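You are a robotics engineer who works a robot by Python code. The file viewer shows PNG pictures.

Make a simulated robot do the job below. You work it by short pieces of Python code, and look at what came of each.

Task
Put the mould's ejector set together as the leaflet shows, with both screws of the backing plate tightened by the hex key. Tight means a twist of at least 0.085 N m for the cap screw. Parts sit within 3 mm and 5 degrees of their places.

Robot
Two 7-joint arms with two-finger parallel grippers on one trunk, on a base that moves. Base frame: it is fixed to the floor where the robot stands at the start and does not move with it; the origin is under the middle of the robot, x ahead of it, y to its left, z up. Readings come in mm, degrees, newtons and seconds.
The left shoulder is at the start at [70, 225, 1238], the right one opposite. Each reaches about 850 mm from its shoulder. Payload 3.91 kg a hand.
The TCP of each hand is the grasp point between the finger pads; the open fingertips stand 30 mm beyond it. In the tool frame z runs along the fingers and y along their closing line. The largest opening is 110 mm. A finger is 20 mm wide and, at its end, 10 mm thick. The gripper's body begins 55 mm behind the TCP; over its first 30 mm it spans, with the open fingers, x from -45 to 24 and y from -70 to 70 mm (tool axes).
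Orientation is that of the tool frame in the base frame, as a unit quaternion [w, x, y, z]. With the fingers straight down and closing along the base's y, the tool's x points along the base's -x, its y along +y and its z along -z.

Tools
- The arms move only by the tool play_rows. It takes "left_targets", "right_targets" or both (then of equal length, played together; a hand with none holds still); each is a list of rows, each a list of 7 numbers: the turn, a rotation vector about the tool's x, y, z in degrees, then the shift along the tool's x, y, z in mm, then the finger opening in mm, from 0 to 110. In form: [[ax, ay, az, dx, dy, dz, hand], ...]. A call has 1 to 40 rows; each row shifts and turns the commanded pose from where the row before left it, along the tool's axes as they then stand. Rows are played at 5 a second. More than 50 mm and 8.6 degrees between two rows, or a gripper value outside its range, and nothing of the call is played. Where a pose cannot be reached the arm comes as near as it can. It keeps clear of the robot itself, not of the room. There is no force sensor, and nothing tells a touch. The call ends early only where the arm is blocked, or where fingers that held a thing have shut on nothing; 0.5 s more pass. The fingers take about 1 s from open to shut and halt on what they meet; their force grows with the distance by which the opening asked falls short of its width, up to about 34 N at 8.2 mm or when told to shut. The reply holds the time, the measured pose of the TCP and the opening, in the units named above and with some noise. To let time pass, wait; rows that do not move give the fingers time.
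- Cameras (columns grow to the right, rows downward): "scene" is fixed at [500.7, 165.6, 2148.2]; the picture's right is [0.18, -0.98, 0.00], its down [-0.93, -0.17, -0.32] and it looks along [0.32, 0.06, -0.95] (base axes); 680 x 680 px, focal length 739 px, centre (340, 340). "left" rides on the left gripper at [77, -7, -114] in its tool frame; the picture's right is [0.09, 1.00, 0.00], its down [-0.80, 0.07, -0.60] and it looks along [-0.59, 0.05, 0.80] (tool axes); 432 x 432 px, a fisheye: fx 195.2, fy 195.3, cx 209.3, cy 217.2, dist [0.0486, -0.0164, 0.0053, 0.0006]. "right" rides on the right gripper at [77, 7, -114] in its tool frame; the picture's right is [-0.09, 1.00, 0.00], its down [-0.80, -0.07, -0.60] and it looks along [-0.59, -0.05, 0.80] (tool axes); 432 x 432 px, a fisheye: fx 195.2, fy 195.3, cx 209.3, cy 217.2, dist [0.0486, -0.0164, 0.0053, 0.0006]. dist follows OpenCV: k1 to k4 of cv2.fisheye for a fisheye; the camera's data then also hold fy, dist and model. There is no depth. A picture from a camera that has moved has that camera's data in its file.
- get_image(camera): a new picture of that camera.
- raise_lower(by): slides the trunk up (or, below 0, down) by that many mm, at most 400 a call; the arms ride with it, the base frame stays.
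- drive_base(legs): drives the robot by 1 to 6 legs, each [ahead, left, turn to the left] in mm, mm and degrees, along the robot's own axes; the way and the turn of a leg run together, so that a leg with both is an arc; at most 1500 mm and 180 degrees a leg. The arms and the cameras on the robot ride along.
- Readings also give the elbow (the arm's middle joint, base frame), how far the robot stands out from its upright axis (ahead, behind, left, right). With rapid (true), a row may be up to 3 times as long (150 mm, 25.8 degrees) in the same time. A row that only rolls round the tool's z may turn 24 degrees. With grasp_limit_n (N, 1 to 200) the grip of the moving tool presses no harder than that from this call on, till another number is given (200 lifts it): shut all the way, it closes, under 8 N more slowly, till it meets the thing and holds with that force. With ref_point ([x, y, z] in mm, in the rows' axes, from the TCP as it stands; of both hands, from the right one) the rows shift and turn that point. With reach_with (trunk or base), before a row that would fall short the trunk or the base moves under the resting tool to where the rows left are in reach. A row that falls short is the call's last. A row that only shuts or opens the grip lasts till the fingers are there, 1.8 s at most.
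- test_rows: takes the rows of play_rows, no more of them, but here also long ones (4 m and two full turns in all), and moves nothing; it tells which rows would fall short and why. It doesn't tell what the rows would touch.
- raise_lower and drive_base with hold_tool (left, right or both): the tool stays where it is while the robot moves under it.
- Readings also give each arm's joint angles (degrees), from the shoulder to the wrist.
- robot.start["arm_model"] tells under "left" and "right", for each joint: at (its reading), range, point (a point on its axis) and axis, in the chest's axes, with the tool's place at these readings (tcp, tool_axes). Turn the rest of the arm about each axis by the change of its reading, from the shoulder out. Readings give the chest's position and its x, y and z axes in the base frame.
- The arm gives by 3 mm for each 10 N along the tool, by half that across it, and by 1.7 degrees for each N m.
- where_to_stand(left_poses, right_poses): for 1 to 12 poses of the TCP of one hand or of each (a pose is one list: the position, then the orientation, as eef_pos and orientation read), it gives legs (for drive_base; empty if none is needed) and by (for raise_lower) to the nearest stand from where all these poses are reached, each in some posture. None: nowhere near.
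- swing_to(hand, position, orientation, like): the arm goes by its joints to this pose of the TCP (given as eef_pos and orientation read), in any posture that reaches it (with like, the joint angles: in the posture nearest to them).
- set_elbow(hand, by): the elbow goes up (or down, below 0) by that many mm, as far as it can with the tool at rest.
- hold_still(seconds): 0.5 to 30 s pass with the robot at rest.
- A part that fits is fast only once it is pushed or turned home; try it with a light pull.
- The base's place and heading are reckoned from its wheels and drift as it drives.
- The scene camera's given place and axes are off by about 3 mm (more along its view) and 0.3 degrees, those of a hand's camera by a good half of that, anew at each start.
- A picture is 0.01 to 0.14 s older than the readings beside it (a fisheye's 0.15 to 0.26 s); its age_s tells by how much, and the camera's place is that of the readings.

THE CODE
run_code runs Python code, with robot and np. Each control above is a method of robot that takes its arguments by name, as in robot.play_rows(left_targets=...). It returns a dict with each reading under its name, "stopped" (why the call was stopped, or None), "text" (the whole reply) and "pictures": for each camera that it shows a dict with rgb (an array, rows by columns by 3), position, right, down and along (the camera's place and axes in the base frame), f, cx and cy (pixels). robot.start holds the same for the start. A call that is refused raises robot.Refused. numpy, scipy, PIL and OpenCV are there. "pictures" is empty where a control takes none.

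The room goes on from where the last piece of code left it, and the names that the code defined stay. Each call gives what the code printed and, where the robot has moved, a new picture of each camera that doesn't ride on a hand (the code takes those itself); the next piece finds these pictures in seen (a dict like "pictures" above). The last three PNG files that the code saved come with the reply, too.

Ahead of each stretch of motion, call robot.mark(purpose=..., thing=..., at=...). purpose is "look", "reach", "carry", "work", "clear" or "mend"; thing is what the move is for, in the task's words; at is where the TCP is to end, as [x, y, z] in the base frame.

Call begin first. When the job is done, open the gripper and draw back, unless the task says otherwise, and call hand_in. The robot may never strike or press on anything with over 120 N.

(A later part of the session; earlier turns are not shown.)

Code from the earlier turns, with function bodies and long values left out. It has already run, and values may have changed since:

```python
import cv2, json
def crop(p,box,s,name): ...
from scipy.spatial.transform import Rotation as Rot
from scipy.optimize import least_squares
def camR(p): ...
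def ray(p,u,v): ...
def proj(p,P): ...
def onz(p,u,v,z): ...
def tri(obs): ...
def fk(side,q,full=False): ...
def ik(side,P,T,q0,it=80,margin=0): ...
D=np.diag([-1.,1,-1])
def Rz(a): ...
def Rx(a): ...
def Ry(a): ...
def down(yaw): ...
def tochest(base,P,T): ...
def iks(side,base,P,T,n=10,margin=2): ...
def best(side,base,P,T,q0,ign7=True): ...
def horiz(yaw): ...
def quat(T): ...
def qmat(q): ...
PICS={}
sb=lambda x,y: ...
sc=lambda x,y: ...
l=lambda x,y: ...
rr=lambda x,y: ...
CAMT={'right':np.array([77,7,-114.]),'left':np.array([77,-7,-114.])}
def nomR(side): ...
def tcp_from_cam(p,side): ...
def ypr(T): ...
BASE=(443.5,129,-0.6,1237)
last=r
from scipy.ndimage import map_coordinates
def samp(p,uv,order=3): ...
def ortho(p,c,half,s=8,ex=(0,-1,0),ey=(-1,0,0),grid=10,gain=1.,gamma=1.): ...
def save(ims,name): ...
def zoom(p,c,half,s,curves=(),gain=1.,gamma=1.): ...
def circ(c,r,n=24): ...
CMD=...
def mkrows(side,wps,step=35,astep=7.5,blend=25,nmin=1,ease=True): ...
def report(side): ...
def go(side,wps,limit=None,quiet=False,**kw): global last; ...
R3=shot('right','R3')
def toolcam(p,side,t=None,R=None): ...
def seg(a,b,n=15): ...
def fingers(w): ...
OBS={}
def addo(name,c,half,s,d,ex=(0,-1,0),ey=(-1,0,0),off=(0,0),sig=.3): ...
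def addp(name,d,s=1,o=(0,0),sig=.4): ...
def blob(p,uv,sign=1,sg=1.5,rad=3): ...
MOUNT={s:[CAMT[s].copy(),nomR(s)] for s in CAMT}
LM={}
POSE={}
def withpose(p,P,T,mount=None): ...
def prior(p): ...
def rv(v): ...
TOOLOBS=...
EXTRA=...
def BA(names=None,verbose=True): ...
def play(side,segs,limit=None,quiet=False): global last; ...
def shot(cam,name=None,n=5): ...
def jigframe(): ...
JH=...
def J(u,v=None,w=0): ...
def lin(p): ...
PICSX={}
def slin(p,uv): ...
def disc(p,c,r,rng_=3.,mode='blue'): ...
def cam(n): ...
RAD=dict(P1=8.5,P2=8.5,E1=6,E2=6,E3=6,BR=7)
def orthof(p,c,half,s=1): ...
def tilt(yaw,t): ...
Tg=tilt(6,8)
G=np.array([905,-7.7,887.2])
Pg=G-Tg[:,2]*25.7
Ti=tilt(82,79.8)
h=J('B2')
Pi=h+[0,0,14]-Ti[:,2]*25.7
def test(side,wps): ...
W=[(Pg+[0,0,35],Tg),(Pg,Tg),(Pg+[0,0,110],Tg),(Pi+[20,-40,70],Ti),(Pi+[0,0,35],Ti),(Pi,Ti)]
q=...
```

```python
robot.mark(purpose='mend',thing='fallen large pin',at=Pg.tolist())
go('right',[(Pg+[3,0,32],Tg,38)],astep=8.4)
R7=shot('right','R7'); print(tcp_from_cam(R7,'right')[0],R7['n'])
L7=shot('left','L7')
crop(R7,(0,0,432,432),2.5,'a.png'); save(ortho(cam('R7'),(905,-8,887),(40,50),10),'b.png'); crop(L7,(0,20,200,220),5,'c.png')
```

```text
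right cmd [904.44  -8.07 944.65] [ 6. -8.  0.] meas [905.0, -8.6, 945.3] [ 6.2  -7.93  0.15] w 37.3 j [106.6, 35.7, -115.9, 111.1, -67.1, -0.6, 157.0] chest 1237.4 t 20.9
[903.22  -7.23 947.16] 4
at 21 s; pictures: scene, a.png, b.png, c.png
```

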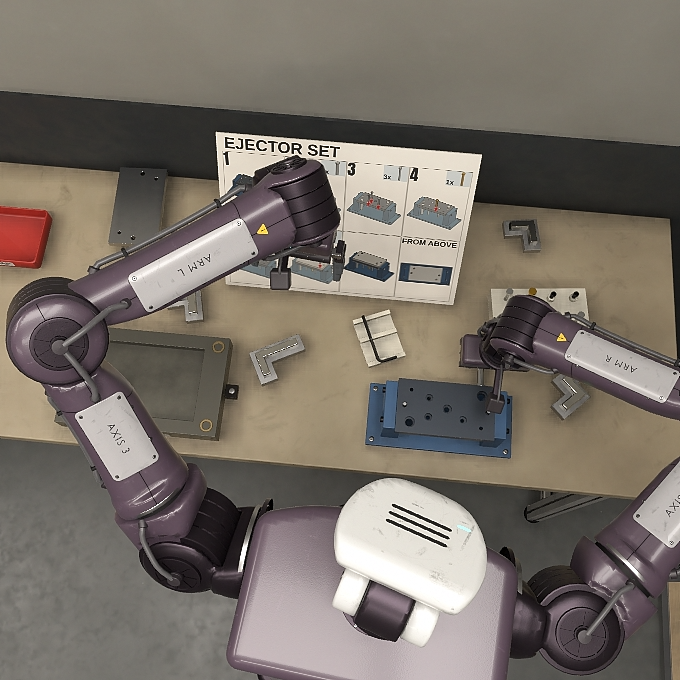

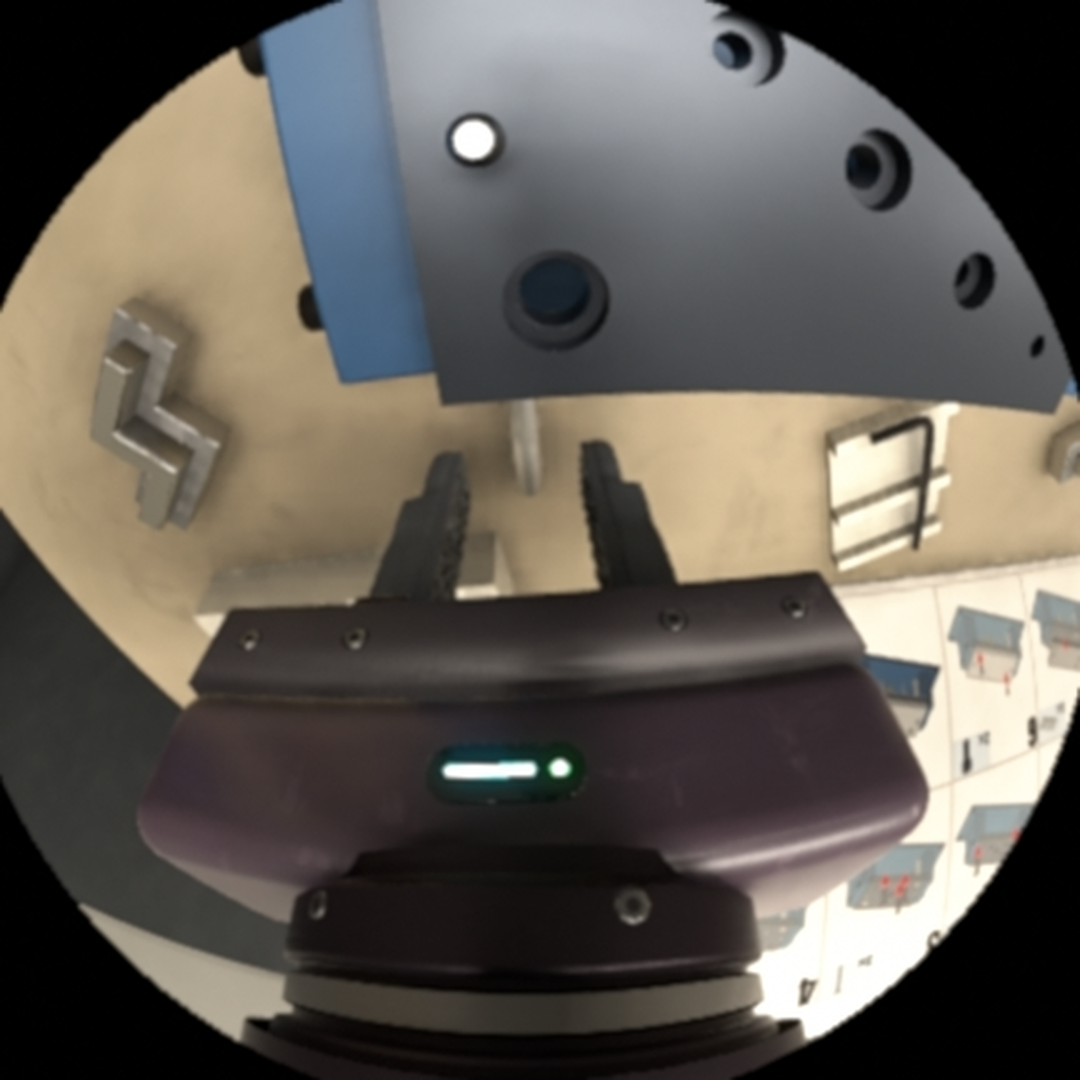

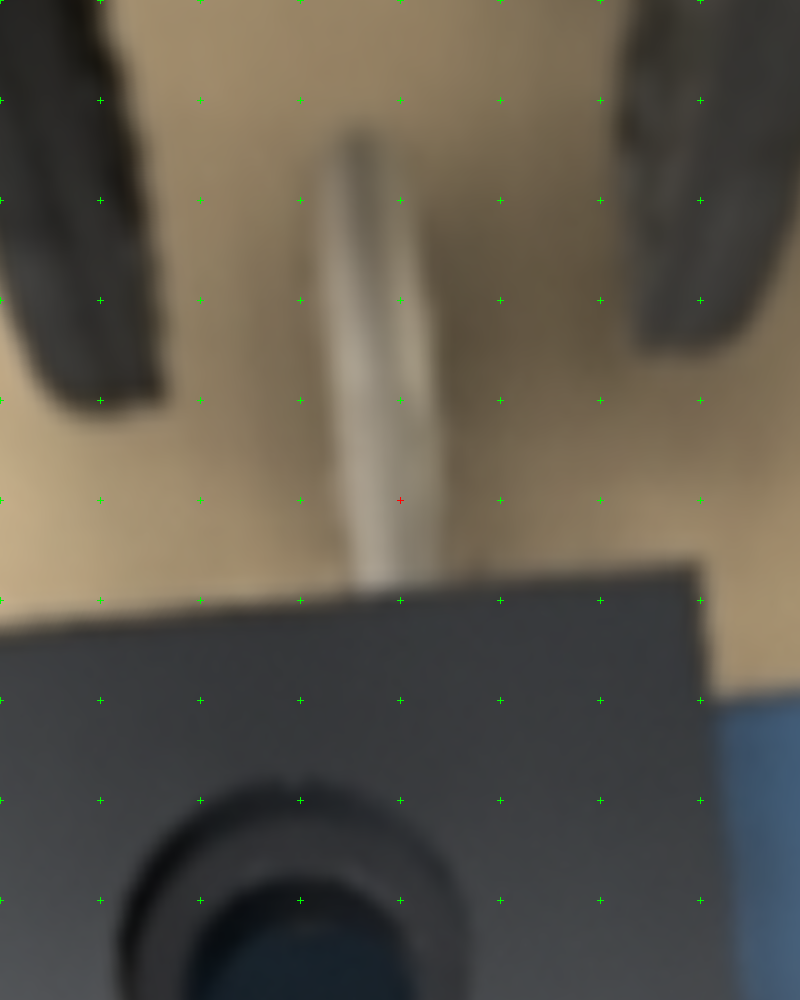

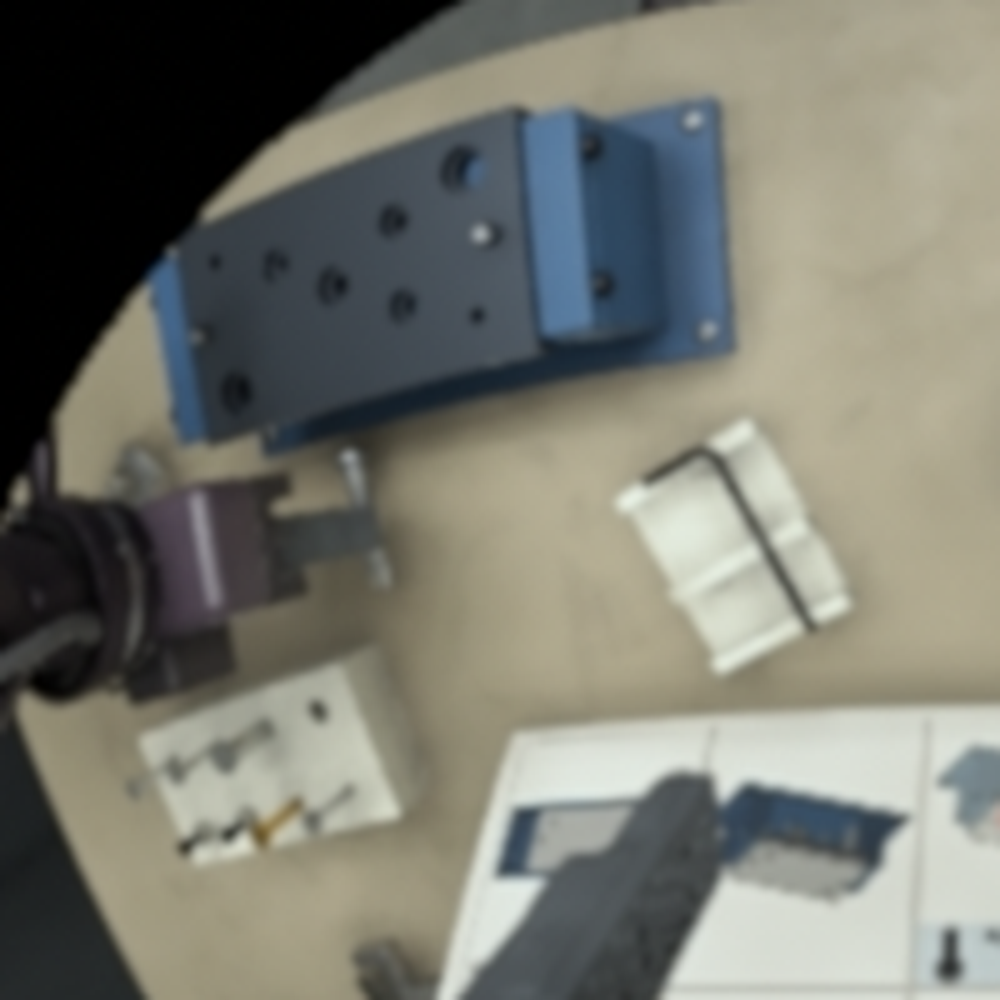

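```python
def jortho(p,u,v,w,half,s,**kw):
    c,R=jigframe(); return ortho(p,J(u,v,w),half,s,ex=R[:,0],ey=-R[:,1],**kw)
save(jortho(cam('R7'),0,10,0,(90,42),8,gamma=.55),'a.png')
save(jortho(cam('R7'),50,10,0,(40,42),14,gamma=.55),'b.png')
save([ortho(cam(n),(935,175,896),(55,62),6.5) for n in ('R7','R6')],'c.png')
```

```text
at 21 s; pictures: a.png, b.png, c.png
```

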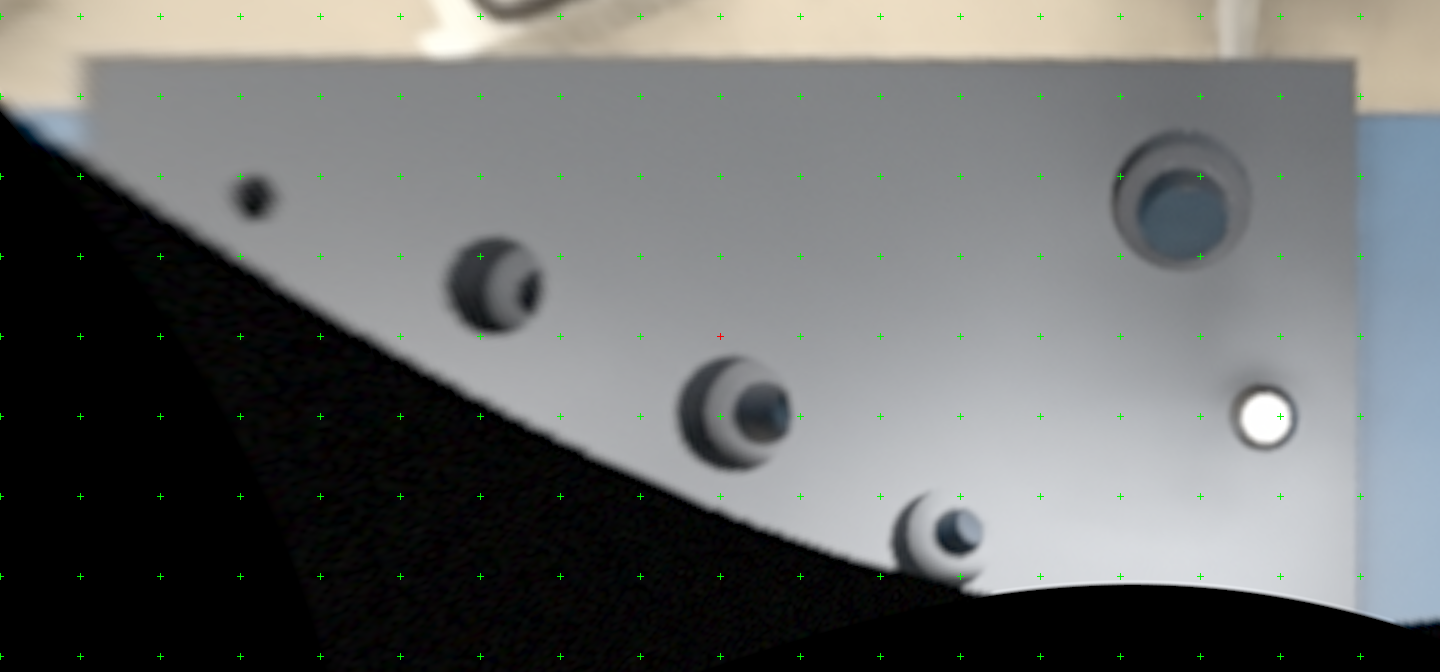

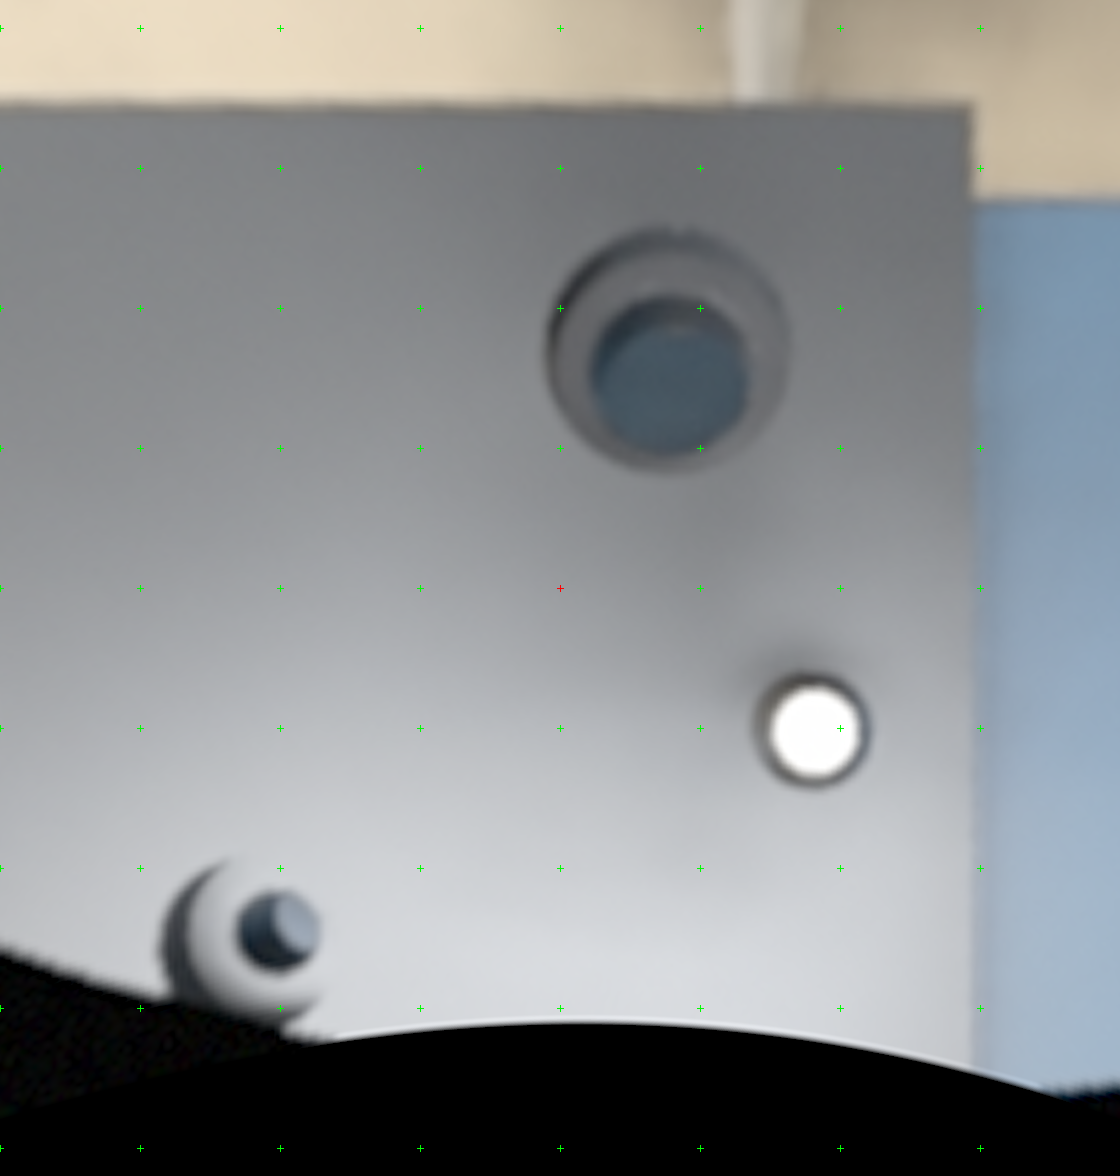

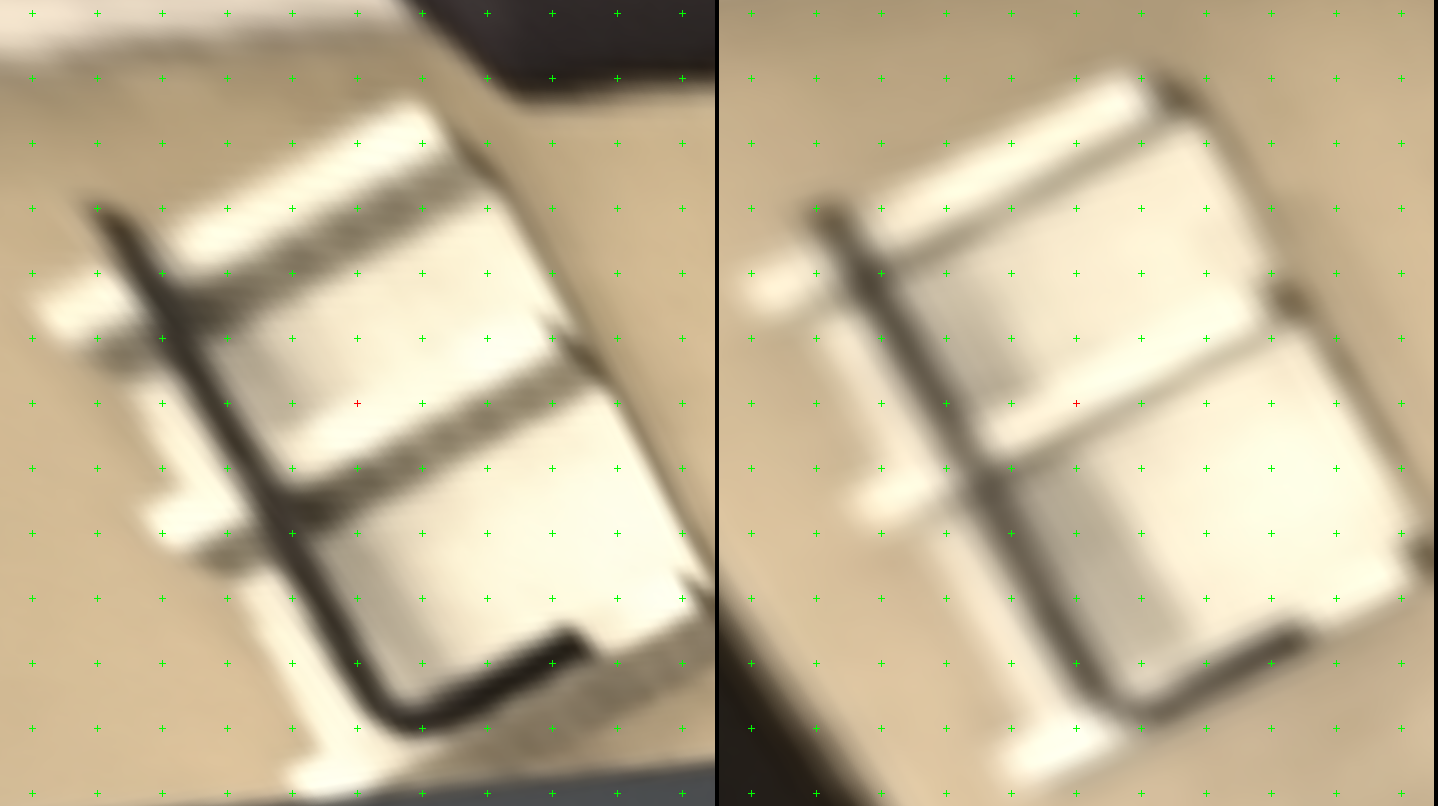

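```python
CB=dict(B1=8.8,B2=8.8,H1=6.3,H2=6.3,H3=6.3,C=7.3)
FILLED=set()
def jigedges(w=0,circles=True):
    X=[];N=[];K=[]
    for u in np.arange(-76,77,4):
        for s in (-1,1): X.append((u,45*s,w));N.append((0,s,0));K.append(0)
    for v in np.arange(-42,43,3):
        if 35<abs(v)<41: continue
        for s in (-1,1): X.append((80*s,v,w));N.append((s,0,0));K.append(0)
    if circles:
      for k,r in CB.items():
        if k in FILLED: continue
        for t in np.linspace(0,2*np.pi,20,endpoint=False):
            X.append((JH[k][0]+r*np.cos(t),JH[k][1]+r*np.sin(t),0));N.append((np.cos(t),np.sin(t),0));K.append(1)
    return np.array(X,float),np.array(N,float),np.array(K)
def handmask(p,extra=()):
    m=np.zeros((432,432),np.uint8); cv2.circle(m,(209,217),219,1,-1); m[:3]=0;m[:,:3]=0;m[:,-3:]=0
    tc=toolcam(p,p['cam'],*MOUNT[p['cam']]); w=p['w']
    boxes=[((-11.5,11.5),(s*(w/2-1.5),s*(w/2+12)),(-60,32)) for s in (-1,1)]+[((-11.5,11.5),(s*(w/2),s*(w/2+16)),(-60,3)) for s in (-1,1)]
    for b in boxes:
        pts=np.stack(np.meshgrid(*[np.linspace(*a,4) for a in b]),-1).reshape(-1,3); cv2.fillConvexPoly(m,cv2.convexHull(proj(tc,pts).astype(np.int32)),0)
    poly=np.array([(82,238),(340,225),(378,325),(378,432),(50,432),(50,325)]) if p['cam']=='right' else np.array([(78,224),(338,240),(370,325),(370,432),(42,432),(42,315)])
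    cv2.fillPoly(m,[poly.astype(np.int32)],0)
    for pts in extra: cv2.fillConvexPoly(m,cv2.convexHull(proj(tc,pts).astype(np.int32)),0)
    return m
def findedges(p,Xw,Nw,K,mask,rng_=2.):
    uv=proj(p,Xw); tg=proj(p,Xw+.2*np.cross([0,0,1.],Nw))-uv; n=np.stack([tg[:,1],-tg[:,0]],-1); n/=np.linalg.norm(n,axis=1)[:,None]
    n*=np.sign(((proj(p,Xw+.2*Nw)-uv)*n).sum(1))[:,None]
    ii=np.clip(uv.astype(int),0,mask.shape[0]-1); ok=mask[ii[:,1],ii[:,0]]>0
    s=np.arange(-rng_,rng_+.01,.05); Q=uv[:,None]+n[:,None]*s[None,:,None]
    a=slin(p,Q+n[:,None]*.5); b=slin(p,Q-n[:,None]*.5); g=np.where(K[:,None]==1,(a-b).sum(-1)/1.73,np.where(K[:,None]==-1,(b-a).sum(-1)/1.73,np.linalg.norm(a-b,axis=-1)))
    i=g.argmax(1); ar=np.arange(len(i)); rel=g[ar,i]/(np.linalg.norm(a+b,axis=-1)[ar,i]/2+.004)
    ok&=(i>0)&(i<len(s)-1)&(rel>.13)
    return ok,Q[ar,i],n
EDG={}
def locate(name,extra=(),model=None,show=None,pr=True):
    p=PICS[name]; P0,T0=prior(p); X,N,K=jigedges() if model is None else model; c,R=jigframe(); Xw=c+X@R.T; Nw=N@R.T; mask=handmask(p,extra); x=np.zeros(6)
    mk=lambda x:withpose(p,P0+x[:3],rv(x[3:])@T0)
    pts={k:v for k,v in OBS.get(name,{}).items() if k in LM}
    for rg in (3,2,1.3):
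        ok,uv,n=findedges(mk(x),Xw,Nw,K,mask,rg)
        def f(x):
            q=mk(x); return np.concatenate([((proj(q,Xw[ok])-uv[ok])*n[ok]).sum(1)/.4,x/np.array([.7]*3+[.1]*3)]+[(proj(q,LM[k])-v[0])/v[1] for k,v in pts.items()])
        s=least_squares(f,x,loss='soft_l1'); x=s.x
    q=mk(x); e=((proj(q,Xw)-uv)*n).sum(1); ok&=abs(e)<.8
    EDG[name]=(X[ok],uv[ok],n[ok]); OBS.setdefault(name,{}); POSE[name]=q
    if pr: print(name,'tcp',q['tcp'],ypr(q['T']),'d',x,'n',ok.sum(),'rms %.2f'%e[ok].std(),'tcp-cmd',q['tcp']-p['cmd'][0] if 'cmd' in p else '')
    if show:
        u=uv[ok]; cc=(u.min(0)+u.max(0))/2; hh=np.ceil((u.max(0)-u.min(0))/2+12); save(zoom(q,cc,hh,int(650/hh.max()),[Xw[ok]],gamma=.6),show)
    return q
def BA(names=None,verbose=1):
    names=list(OBS) if names is None else names
    cnt={}
    for n in names:
        for k in OBS[n]: cnt[k]=cnt.get(k,0)+1
    lms=[k for k in cnt if cnt[k]>1]
    L0_=np.array([LM[k] if k in LM else tri([(cam(n),*OBS[n][k][0]) for n in names if k in OBS[n]])[0] for k in lms])
    pri={n:(prior(PICS[n]) if PICS[n]['cam']!='scene' else (PICS[n]['position'],camR(PICS[n]))) for n in names}
    NR={s:nomR(s) for s in CAMT}
    def unpack(x):
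        M={s:[CAMT[s]+x[6*i:6*i+3],rv(x[6*i+3:6*i+6])@NR[s]] for i,s in enumerate(('right','left'))}; M['scene']=[np.zeros(3),np.eye(3)]
        C={n:withpose(PICS[n],pri[n][0]+x[12+6*i:15+6*i],rv(x[15+6*i:18+6*i])@pri[n][1],M[PICS[n]['cam']]) for i,n in enumerate(names)}
        L=dict(zip(lms,L0_+x[12+6*len(names):].reshape(-1,3))); return M,C,L
    def f(x):
        M,C,L=unpack(x); e=[x[:12]/np.tile([1.8]*3+[.18]*3,2)]
        c=(L['sA']+L['sB'])/2; d=L['sB']-L['sA']; R=rv([0,0,np.degrees(np.arctan2(d[1],d[0])-np.arctan2(-54,116))])
        for i,n in enumerate(names):
            e.append(x[12+6*i:18+6*i]/np.array([10]*3+[.5]*3 if PICS[n]['cam']=='scene' or PICS[n].get('free') else [.6]*3+[.1]*3))
            ks=[k for k in OBS[n] if k in L]
            if ks: e.append(((proj(C[n],[L[k] for k in ks])-[OBS[n][k][0] for k in ks])/np.array([OBS[n][k][1] for k in ks])[:,None]).ravel())
            if n in EDG: X,uv,nn=EDG[n]; e.append(((proj(C[n],c+X@R.T)-uv)*nn).sum(1)/.7)
        for s in TOOLOBS:
            for X,uv,sg in TOOLOBS[s]: e.append((proj(toolcam(R3,s,*M[s]),X)-uv)/sg)
        for g in EXTRA: e.append(g(L))
        return np.concatenate(e)
    s=least_squares(f,np.zeros(12+6*len(names)+3*len(lms)),loss='soft_l1',f_scale=2,max_nfev=15); M,C,L=unpack(s.x)
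    MOUNT.update(M); LM.update(L); POSE.update(C); sd=np.sqrt(np.diag(np.linalg.inv(s.jac.T@s.jac)))
    print('mount R',s.x[:6],sd[:6]);print('mount L',s.x[6:12],sd[6:12]); print('jig',jigframe()[0],np.degrees(np.arctan2(jigframe()[1][1,0],jigframe()[1][0,0])))
    if verbose:
        for i,n in enumerate(names):
            rs={k:proj(C[n],L[k])-OBS[n][k][0] for k in OBS[n] if k in L}
            print(n,s.x[12+6*i:18+6*i],'tcp',C[n]['tcp'],'-cmd',(C[n]['tcp']-PICS[n]['cmd'][0]) if 'cmd' in PICS[n] else '',{k:v.round(1).tolist() for k,v in rs.items() if abs(v).max()>.8})
    if verbose>1:
        for i,k in enumerate(lms): print(k,L[k],sd[12+6*len(names)+3*i:][:3])
PICS['R6']['w']=0; PICS['R6']['contact']=True
p=cam('R7'); addp('R7',dict(dB=blob(p,proj(p,LM['dB']),1,5,4),sA=blob(p,proj(p,LM['sA']),-1,2,3)),sig=.4)
locate('R7',show='a.png');locate('R6',show='b.png');locate('R1');locate('L2',show='c.png');locate('R2');locate('R3');locate('R4')
BA(verbose=2)
```

```text
R7 tcp [904.38  -7.95 945.63] [ 6.43 -7.89  0.21] d [ 0.16  0.02 -0.07  0.14  0.03  0.27] n 109 rms 0.27 tcp-cmd [-0.06  0.13  0.98]
R6 tcp [ 893.08  -17.96 1077.69] [126.33   0.38  -0.13] d [ 0.66 -0.52  1.06  0.07  0.08 -0.01] n 92 rms 0.23 tcp-cmd [ 1.23 -0.56  0.49]
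R1 tcp [ 820.23 -104.99 1260.37] [-0.44  0.23  0.05] d [-0.66  0.79 -0.33 -0.04 -0.05  0.11] n 174 rms 0.31 tcp-cmd 
L2 tcp [ 920.5   313.24 1189.85] [-0.65  0.1  -0.05] d [-0.48 -0.89 -0.95 -0.02 -0.03 -0.01] n 190 rms 0.21 tcp-cmd 
R2 tcp [ 940.38  -48.32 1110.19] [100.66  -0.05   0.06] d [ 0.47  1.24 -0.16 -0.05  0.07 -0.28] n 40 rms 0.24 tcp-cmd [0.38 1.68 0.19]
R3 tcp [992.79 -37.48 999.44] [100.91   0.18   0.05] d [ 0.14  0.52 -0.41 -0.17 -0.   -0.07] n 55 rms 0.22 tcp-cmd [ 0.29  1.32 -0.56]
R4 tcp [993.54 -40.74 973.79] [100.96   0.15   0.06] d [ 0.01 -0.35 -0.18 -0.06  0.03 -0.01] n 55 rms 0.16 tcp-cmd [ 0.54 -0.24 -0.21]
mount R [ 0.87  0.22 -1.42  0.14  0.05  0.05] [0.46 0.33 0.94 0.08 0.09 0.12]
mount L [ 0.46 -0.07 -0.09  0.06  0.06  0.03] [0.82 0.47 1.08 0.13 0.14 0.12]
jig [802.83  51.04 968.91] -84.85745434083464
R3 [ 0.1   0.29 -0.46 -0.03 -0.06 -0.03] tcp [992.76 -37.71 999.38] -cmd [ 0.26  1.09 -0.62] {}
R2 [ 0.4   0.58 -0.46  0.04  0.03 -0.08] tcp [ 940.31  -48.97 1109.88] -cmd [ 0.31  1.03 -0.12] {'dB': [-0.8, -0.6]}
R1 [-0.59  0.05  0.32 -0.01  0.01  0.08] tcp [ 820.3  -105.74 1261.03] -cmd  {'bBL': [-1.3, -0.9]}
L2 [-0.21 -0.26 -0.08 -0.02  0.02 -0.01] tcp [ 920.78  313.87 1190.71] -cmd  {}
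S0 [-2.83 -4.06 -1.39  0.35  0.19  0.05] tcp [ 497.87  161.54 2146.81] -cmd  {'bBL': [-0.7, -1.5]}
R4 [-0.06 -0.4  -0.2  -0.01  0.   -0.  ] tcp [993.48 -40.8  973.77] -cmd [ 0.48 -0.3  -0.23] {'dB': [1.5, 0.5]}
R6 [ 0.19 -0.15  1.08  0.03 -0.01 -0.07] tcp [ 892.61  -17.6  1077.71] -cmd [ 0.76 -0.2   0.51] {'E2': [1.3, -0.3], 'E3': [0.2, -1.3]}
R7 [ 0.13 -0.05  0.03  0.    0.02  0.08] tcp [904.35  -8.02 945.74] -cmd [-0.09  0.06  1.09] {}
P1 [993.15 -39.45 950.29] [0.39 0.48 1.09]
P2 [1001.02  -78.62  950.28] [0.38 0.45 1.09]
E1 [1008.3  -117.75  949.74] [0.41 0.46 1.1 ]
E2 [1016.1  -157.12  949.74] [0.46 0.53 1.1 ]
E3 [1036.85  -30.79  949.69] [0.43 0.52 1.09]
BR [1043.61  -70.49  950.23] [0.49 0.5  1.26]
S1 [1051.87 -109.51  936.04] [0.61 0.52 1.54]
S2 [1059.21 -148.75  936.04] [0.67 0.61 1.54]
rTL [1051.81   -2.53  913.02] [0.59 0.69 1.53]
rBR [1000.93 -185.31  913.51] [0.53 0.67 1.63]
bBR [767.17 -66.43 886.88] [0.82 0.64 1.41]
bTR [855.92 -58.48 885.43] [0.96 0.68 1.97]
dB [809.1  -16.64 976.85] [0.37 0.41 1.08]
sB [781.14  -9.16 968.89] [0.35 0.44 0.96]
rTR [1084.81 -169.91  909.7 ] [1.79 1.09 3.87]
rBL [968.79 -18.81 914.06] [0.52 0.53 1.61]
sA [824.53 111.23 968.94] [0.43 0.4  0.96]
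dA [796.79 118.78 977.76] [0.55 0.55 1.25]
bBL [747.26 163.9  894.4 ] [1.18 1.1  3.28]
bTL [835.02 170.31 888.15] [1.14 1.11 4.2 ]
at 21 s; pictures: a.png, b.png, c.png
```

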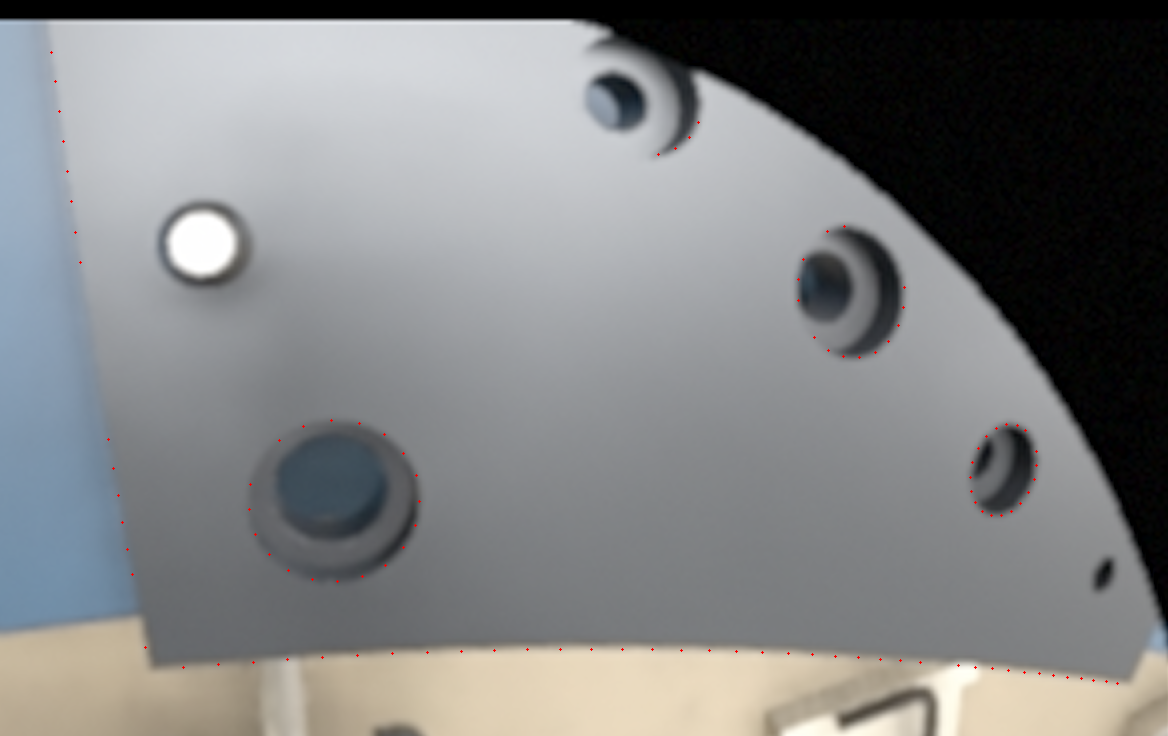

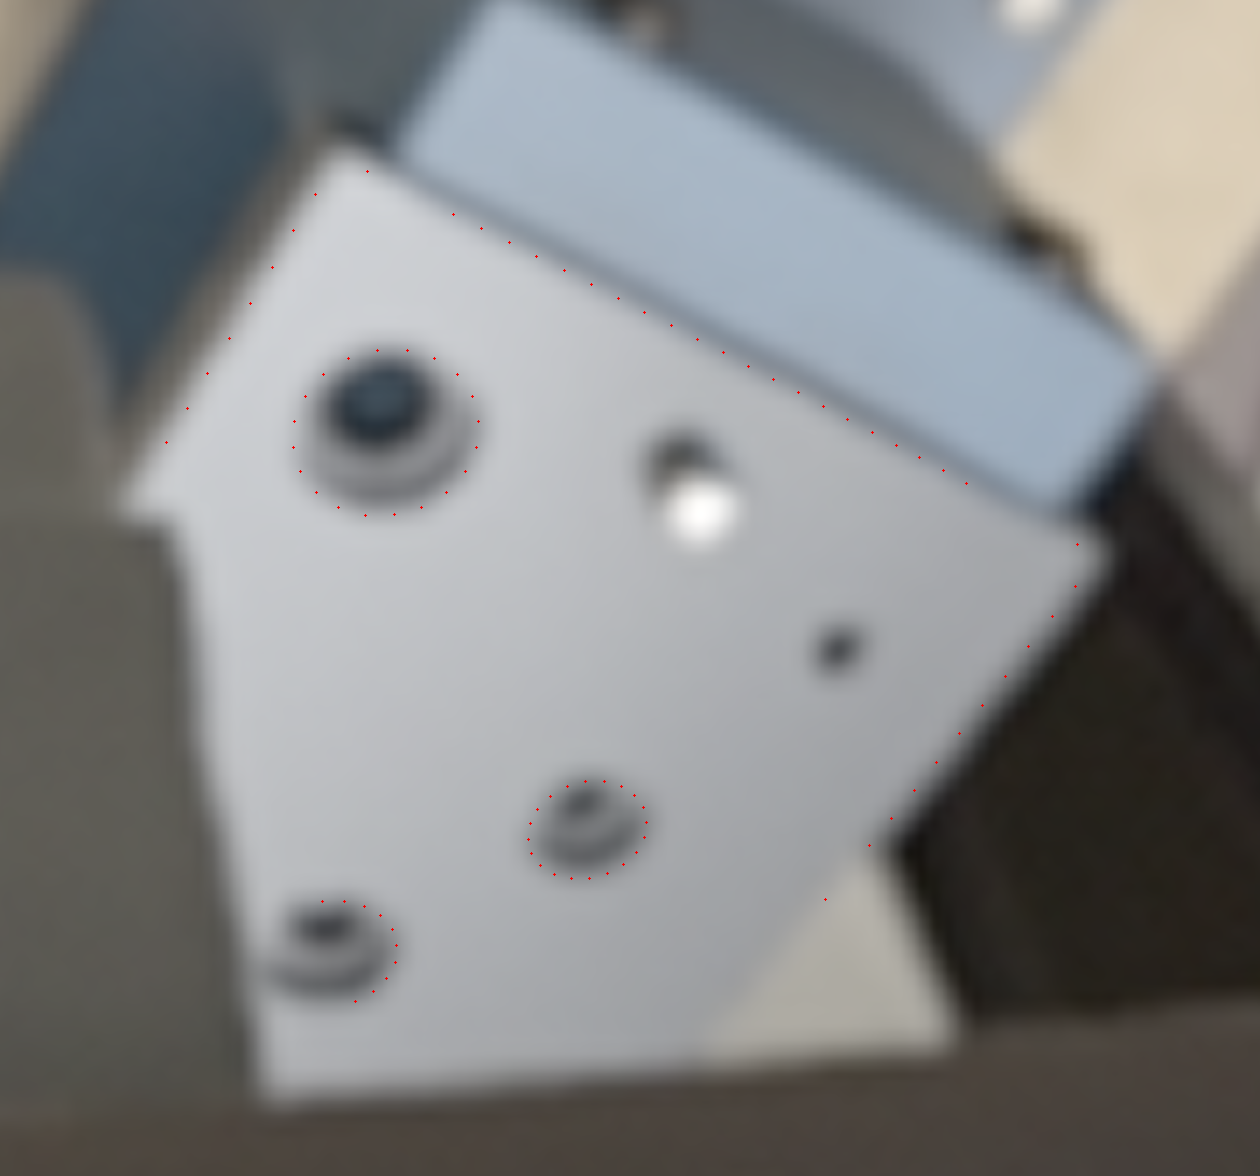

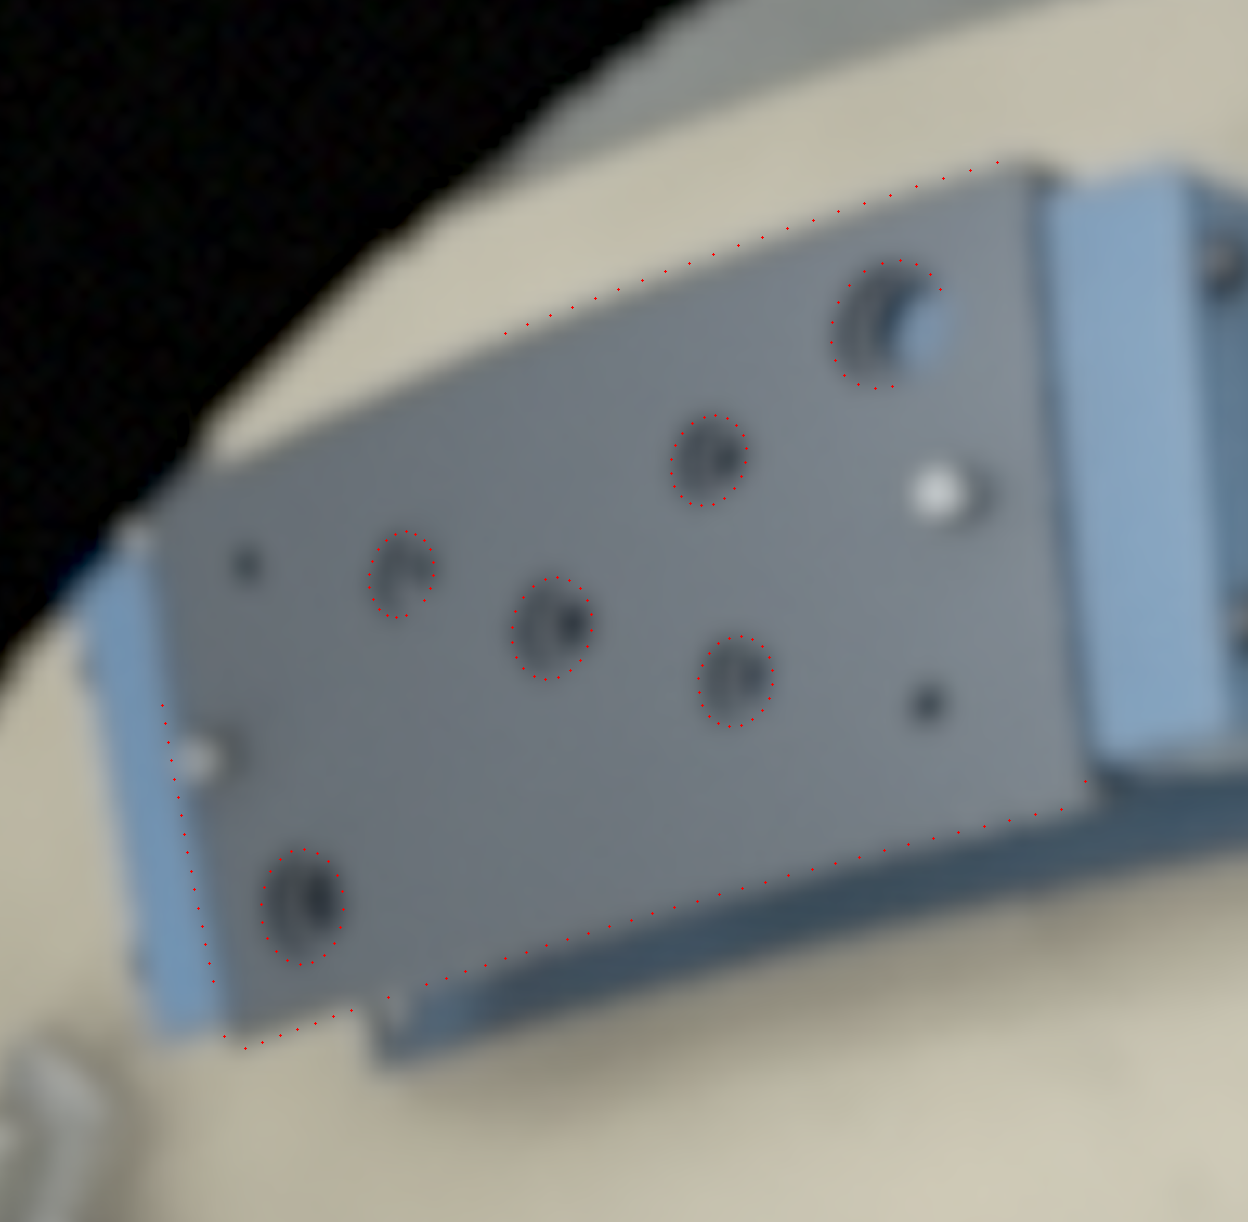

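```python
Pg2=np.array([902,-7.7,912.0])
robot.mark(purpose='mend',thing='fallen large pin',at=Pg2.tolist())
play('right',[([(Pg2,None,28)],dict(step=14)),0],limit=30)
R8=shot('right','R8'); L8=shot('left','L8')
if 9<last['right_grip_width']<13:
    go('right',[(Pg2+[4,0,105],None,None)],step=25)
    R9=shot('right','R9'); L9=shot('left','L9')
    crop(R8,(0,0,432,432),2.5,'a.png');crop(R9,(0,0,432,432),2.5,'b.png');crop(L9,(0,20,200,220),5,'c.png')
```

```text
right cmd [902.   -7.7 912. ] [ 6. -8.  0.] meas [901.0, -7.4, 912.1] [ 6.09 -7.7   0.05] w 10.7 j [102.4, 34.8, -117.3, 109.4, -64.4, -4.3, 155.9] chest 1237.4 t 22.8
right cmd [ 906.    -7.7 1017. ] [ 6. -8.  0.] meas [906.7, -8.5, 1018.6] [ 6.2  -7.93  0.03] w 10.7 j [115.9, 36.5, -113.0, 112.7, -72.4, 8.8, 158.0] chest 1239.8 t 24.5
at 24 s; pictures: scene, a.png, b.png, c.png
```

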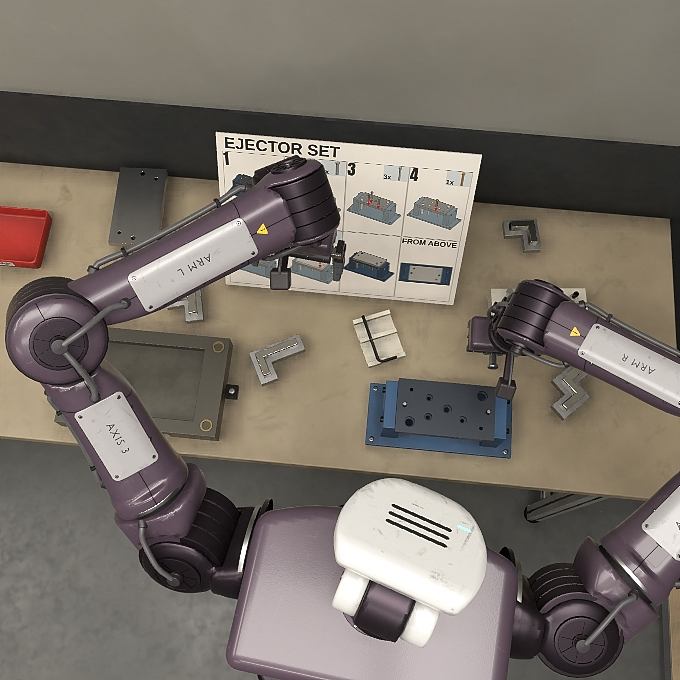

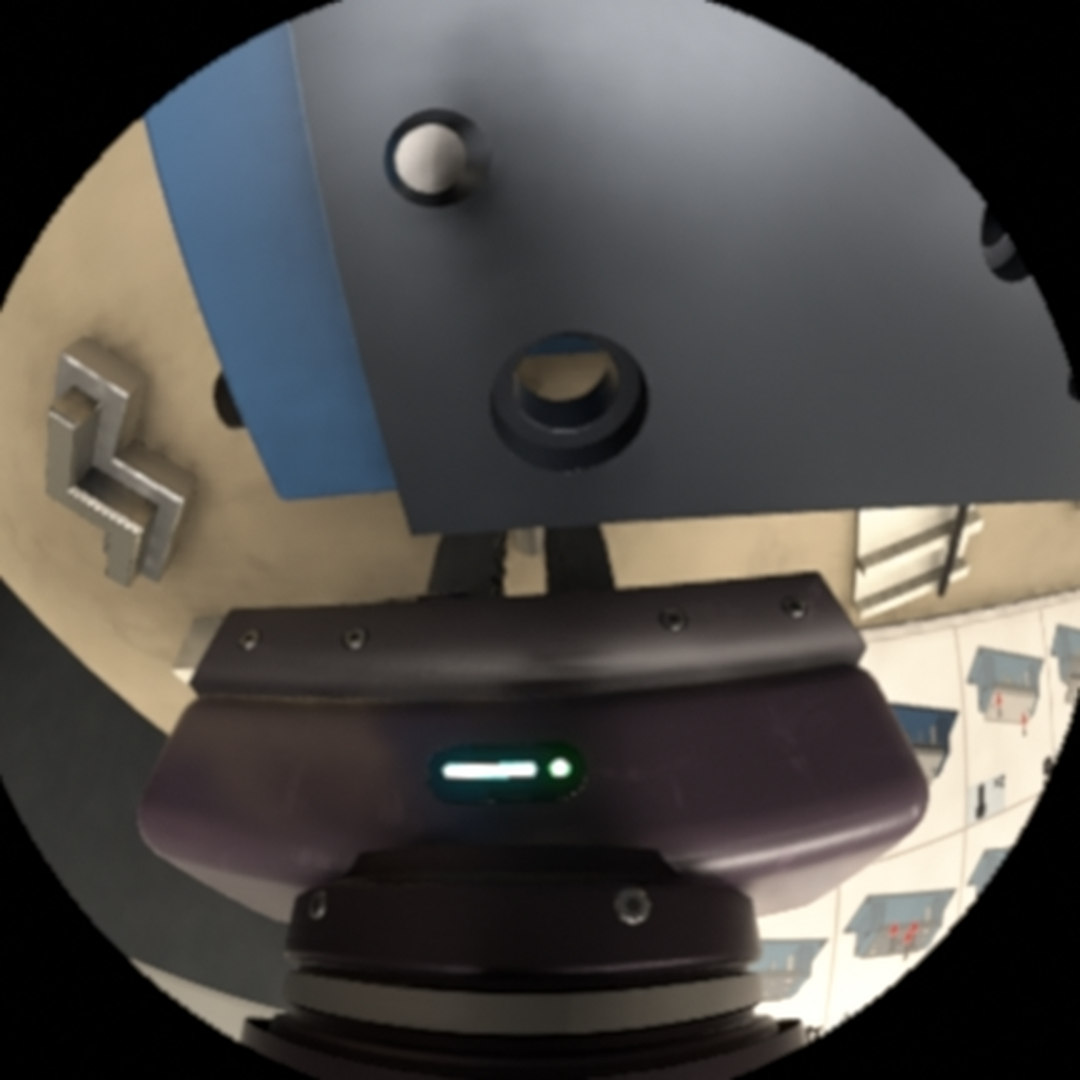

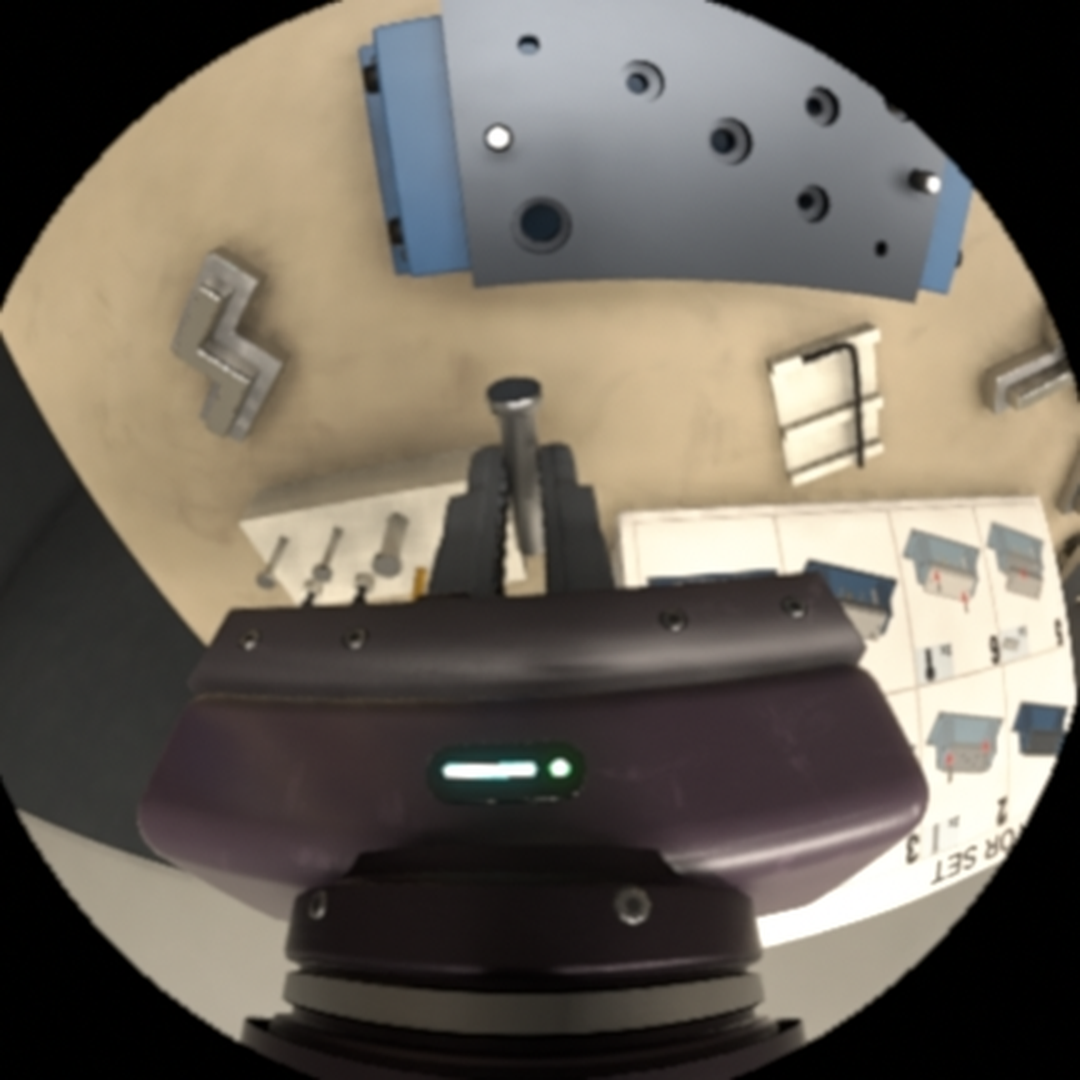

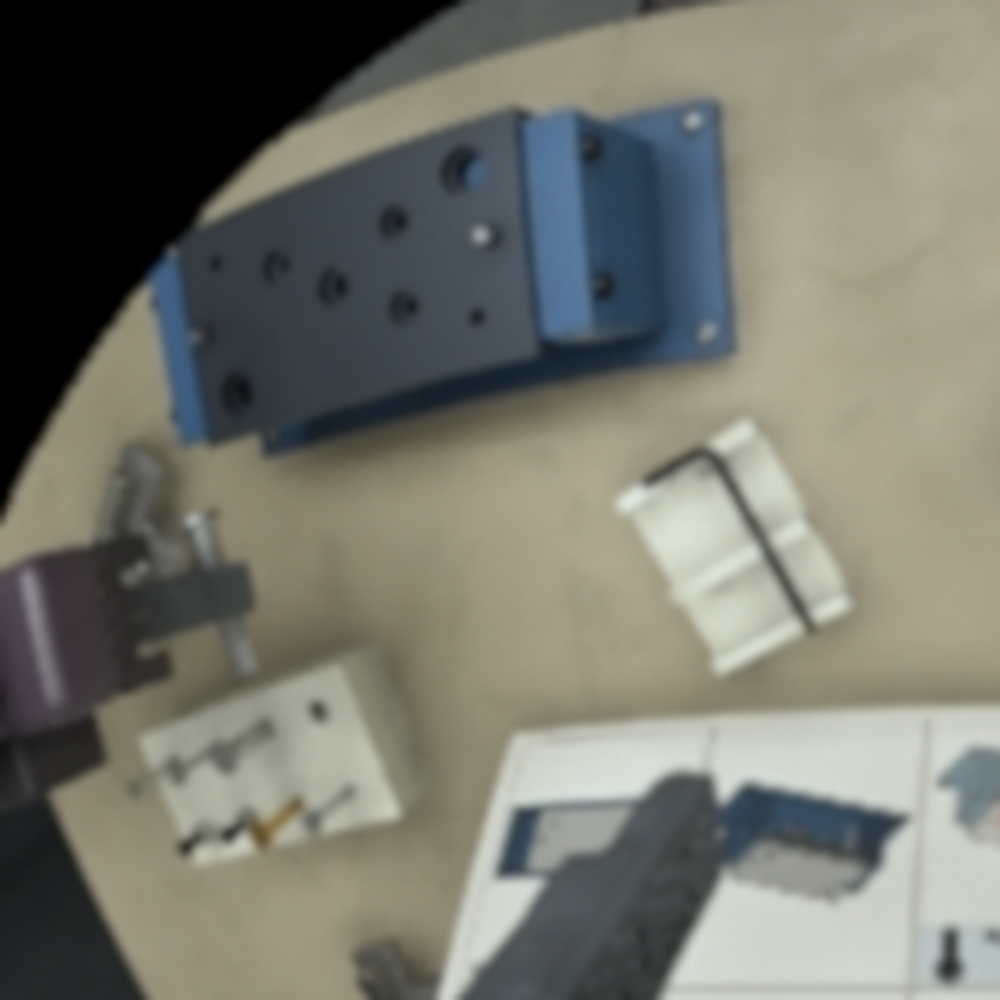

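```python
p=cam('R9'); addp('R9',dict(dB=blob(p,proj(p,LM['dB']),1,2.5,4),sA=blob(p,proj(p,LM['sA']),-1,2,3),dA=blob(p,proj(p,LM['dA']),1,1.5,3)),sig=.4)
PICS['R8']['contact']=True
locate('R8');locate('R9');locate('L9');BA(verbose=0)
q=cam('R8'); print(q['tcp'],cam('R9')['tcp'])
def w2t(q,P): return (np.asarray(P,float)-q['tcp'])@q['T']
def t2w(q,P): return np.asarray(P,float)@q['T'].T+q['tcp']
hd=w2t(q,(870.5,-11,888.9)); tp=w2t(q,(940,-4.3,886.2)); print(hd,tp); hd[1]=tp[1]=0
def ring(c,ax,r,n=24):
    ax=np.array(ax,float)/np.linalg.norm(ax); a=np.cross(ax,[0,1,0.01]); a/=np.linalg.norm(a); b=np.cross(ax,a); t=np.linspace(0,2*np.pi,n,endpoint=False)
    return np.array(c)+r*(np.cos(t)[:,None]*a+np.sin(t)[:,None]*b)
def pincurves(hd,tp,rh,rs,hh=5):
    ax=(tp-hd)/np.linalg.norm(tp-hd); return [ring(hd,ax,rh),ring(hd+ax*hh,ax,rh),ring(tp-ax*1,ax,rs)]
C=pincurves(hd,tp,8.5,6)
save(zoom(toolcam(R9,'right',*MOUNT['right']),(209,187),(25,42),14,C,gamma=.8),'a.png')
save(zoom(cam('L9'),(44,139),(22,22),22,[t2w(cam('R9'),c) for c in C]+[t2w(cam('R9'),fingers(10.7))],gamma=.8),'b.png')
save([jortho(cam('R8'),58,27,-5,12,30,gamma=.5,grid=2),jortho(cam('R8'),68,0,8,12,30,gamma=.5,grid=2)],'c.png')
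```

```text
R8 tcp [901.91  -7.32 912.94] [ 6.28 -7.64  0.2 ] d [ 1.36 -0.28  0.41  0.12  0.05  0.11] n 59 rms 0.25 tcp-cmd [-0.09  0.38  0.94]
R9 tcp [ 907.1    -8.99 1018.68] [ 6.17 -7.85  0.11] d [ 1.03 -0.98  0.92  0.05  0.02  0.01] n 141 rms 0.21 tcp-cmd [ 1.1  -1.29  1.68]
L9 tcp [ 920.42  311.11 1189.34] [-0.71  0.11  0.07] d [-0.73 -2.81 -0.72  0.09  0.02 -0.07] n 189 rms 0.26 tcp-cmd [-0.68 -2.69 -0.86]
mount R [ 0.3   0.06 -1.4   0.09  0.12  0.06] [0.41 0.3  0.89 0.07 0.08 0.11]
mount L [ 0.51  0.07 -0.04  0.09  0.08  0.09] [0.81 0.46 1.02 0.12 0.13 0.11]
jig [802.71  51.4  968.7 ] -84.88247058814122
[901.23  -7.09 912.75] [ 906.59   -8.64 1018.4 ]
[33.87 -0.6  19.51] [-34.96  -1.48  31.49]
at 24 s; pictures: a.png, b.png, c.png
```

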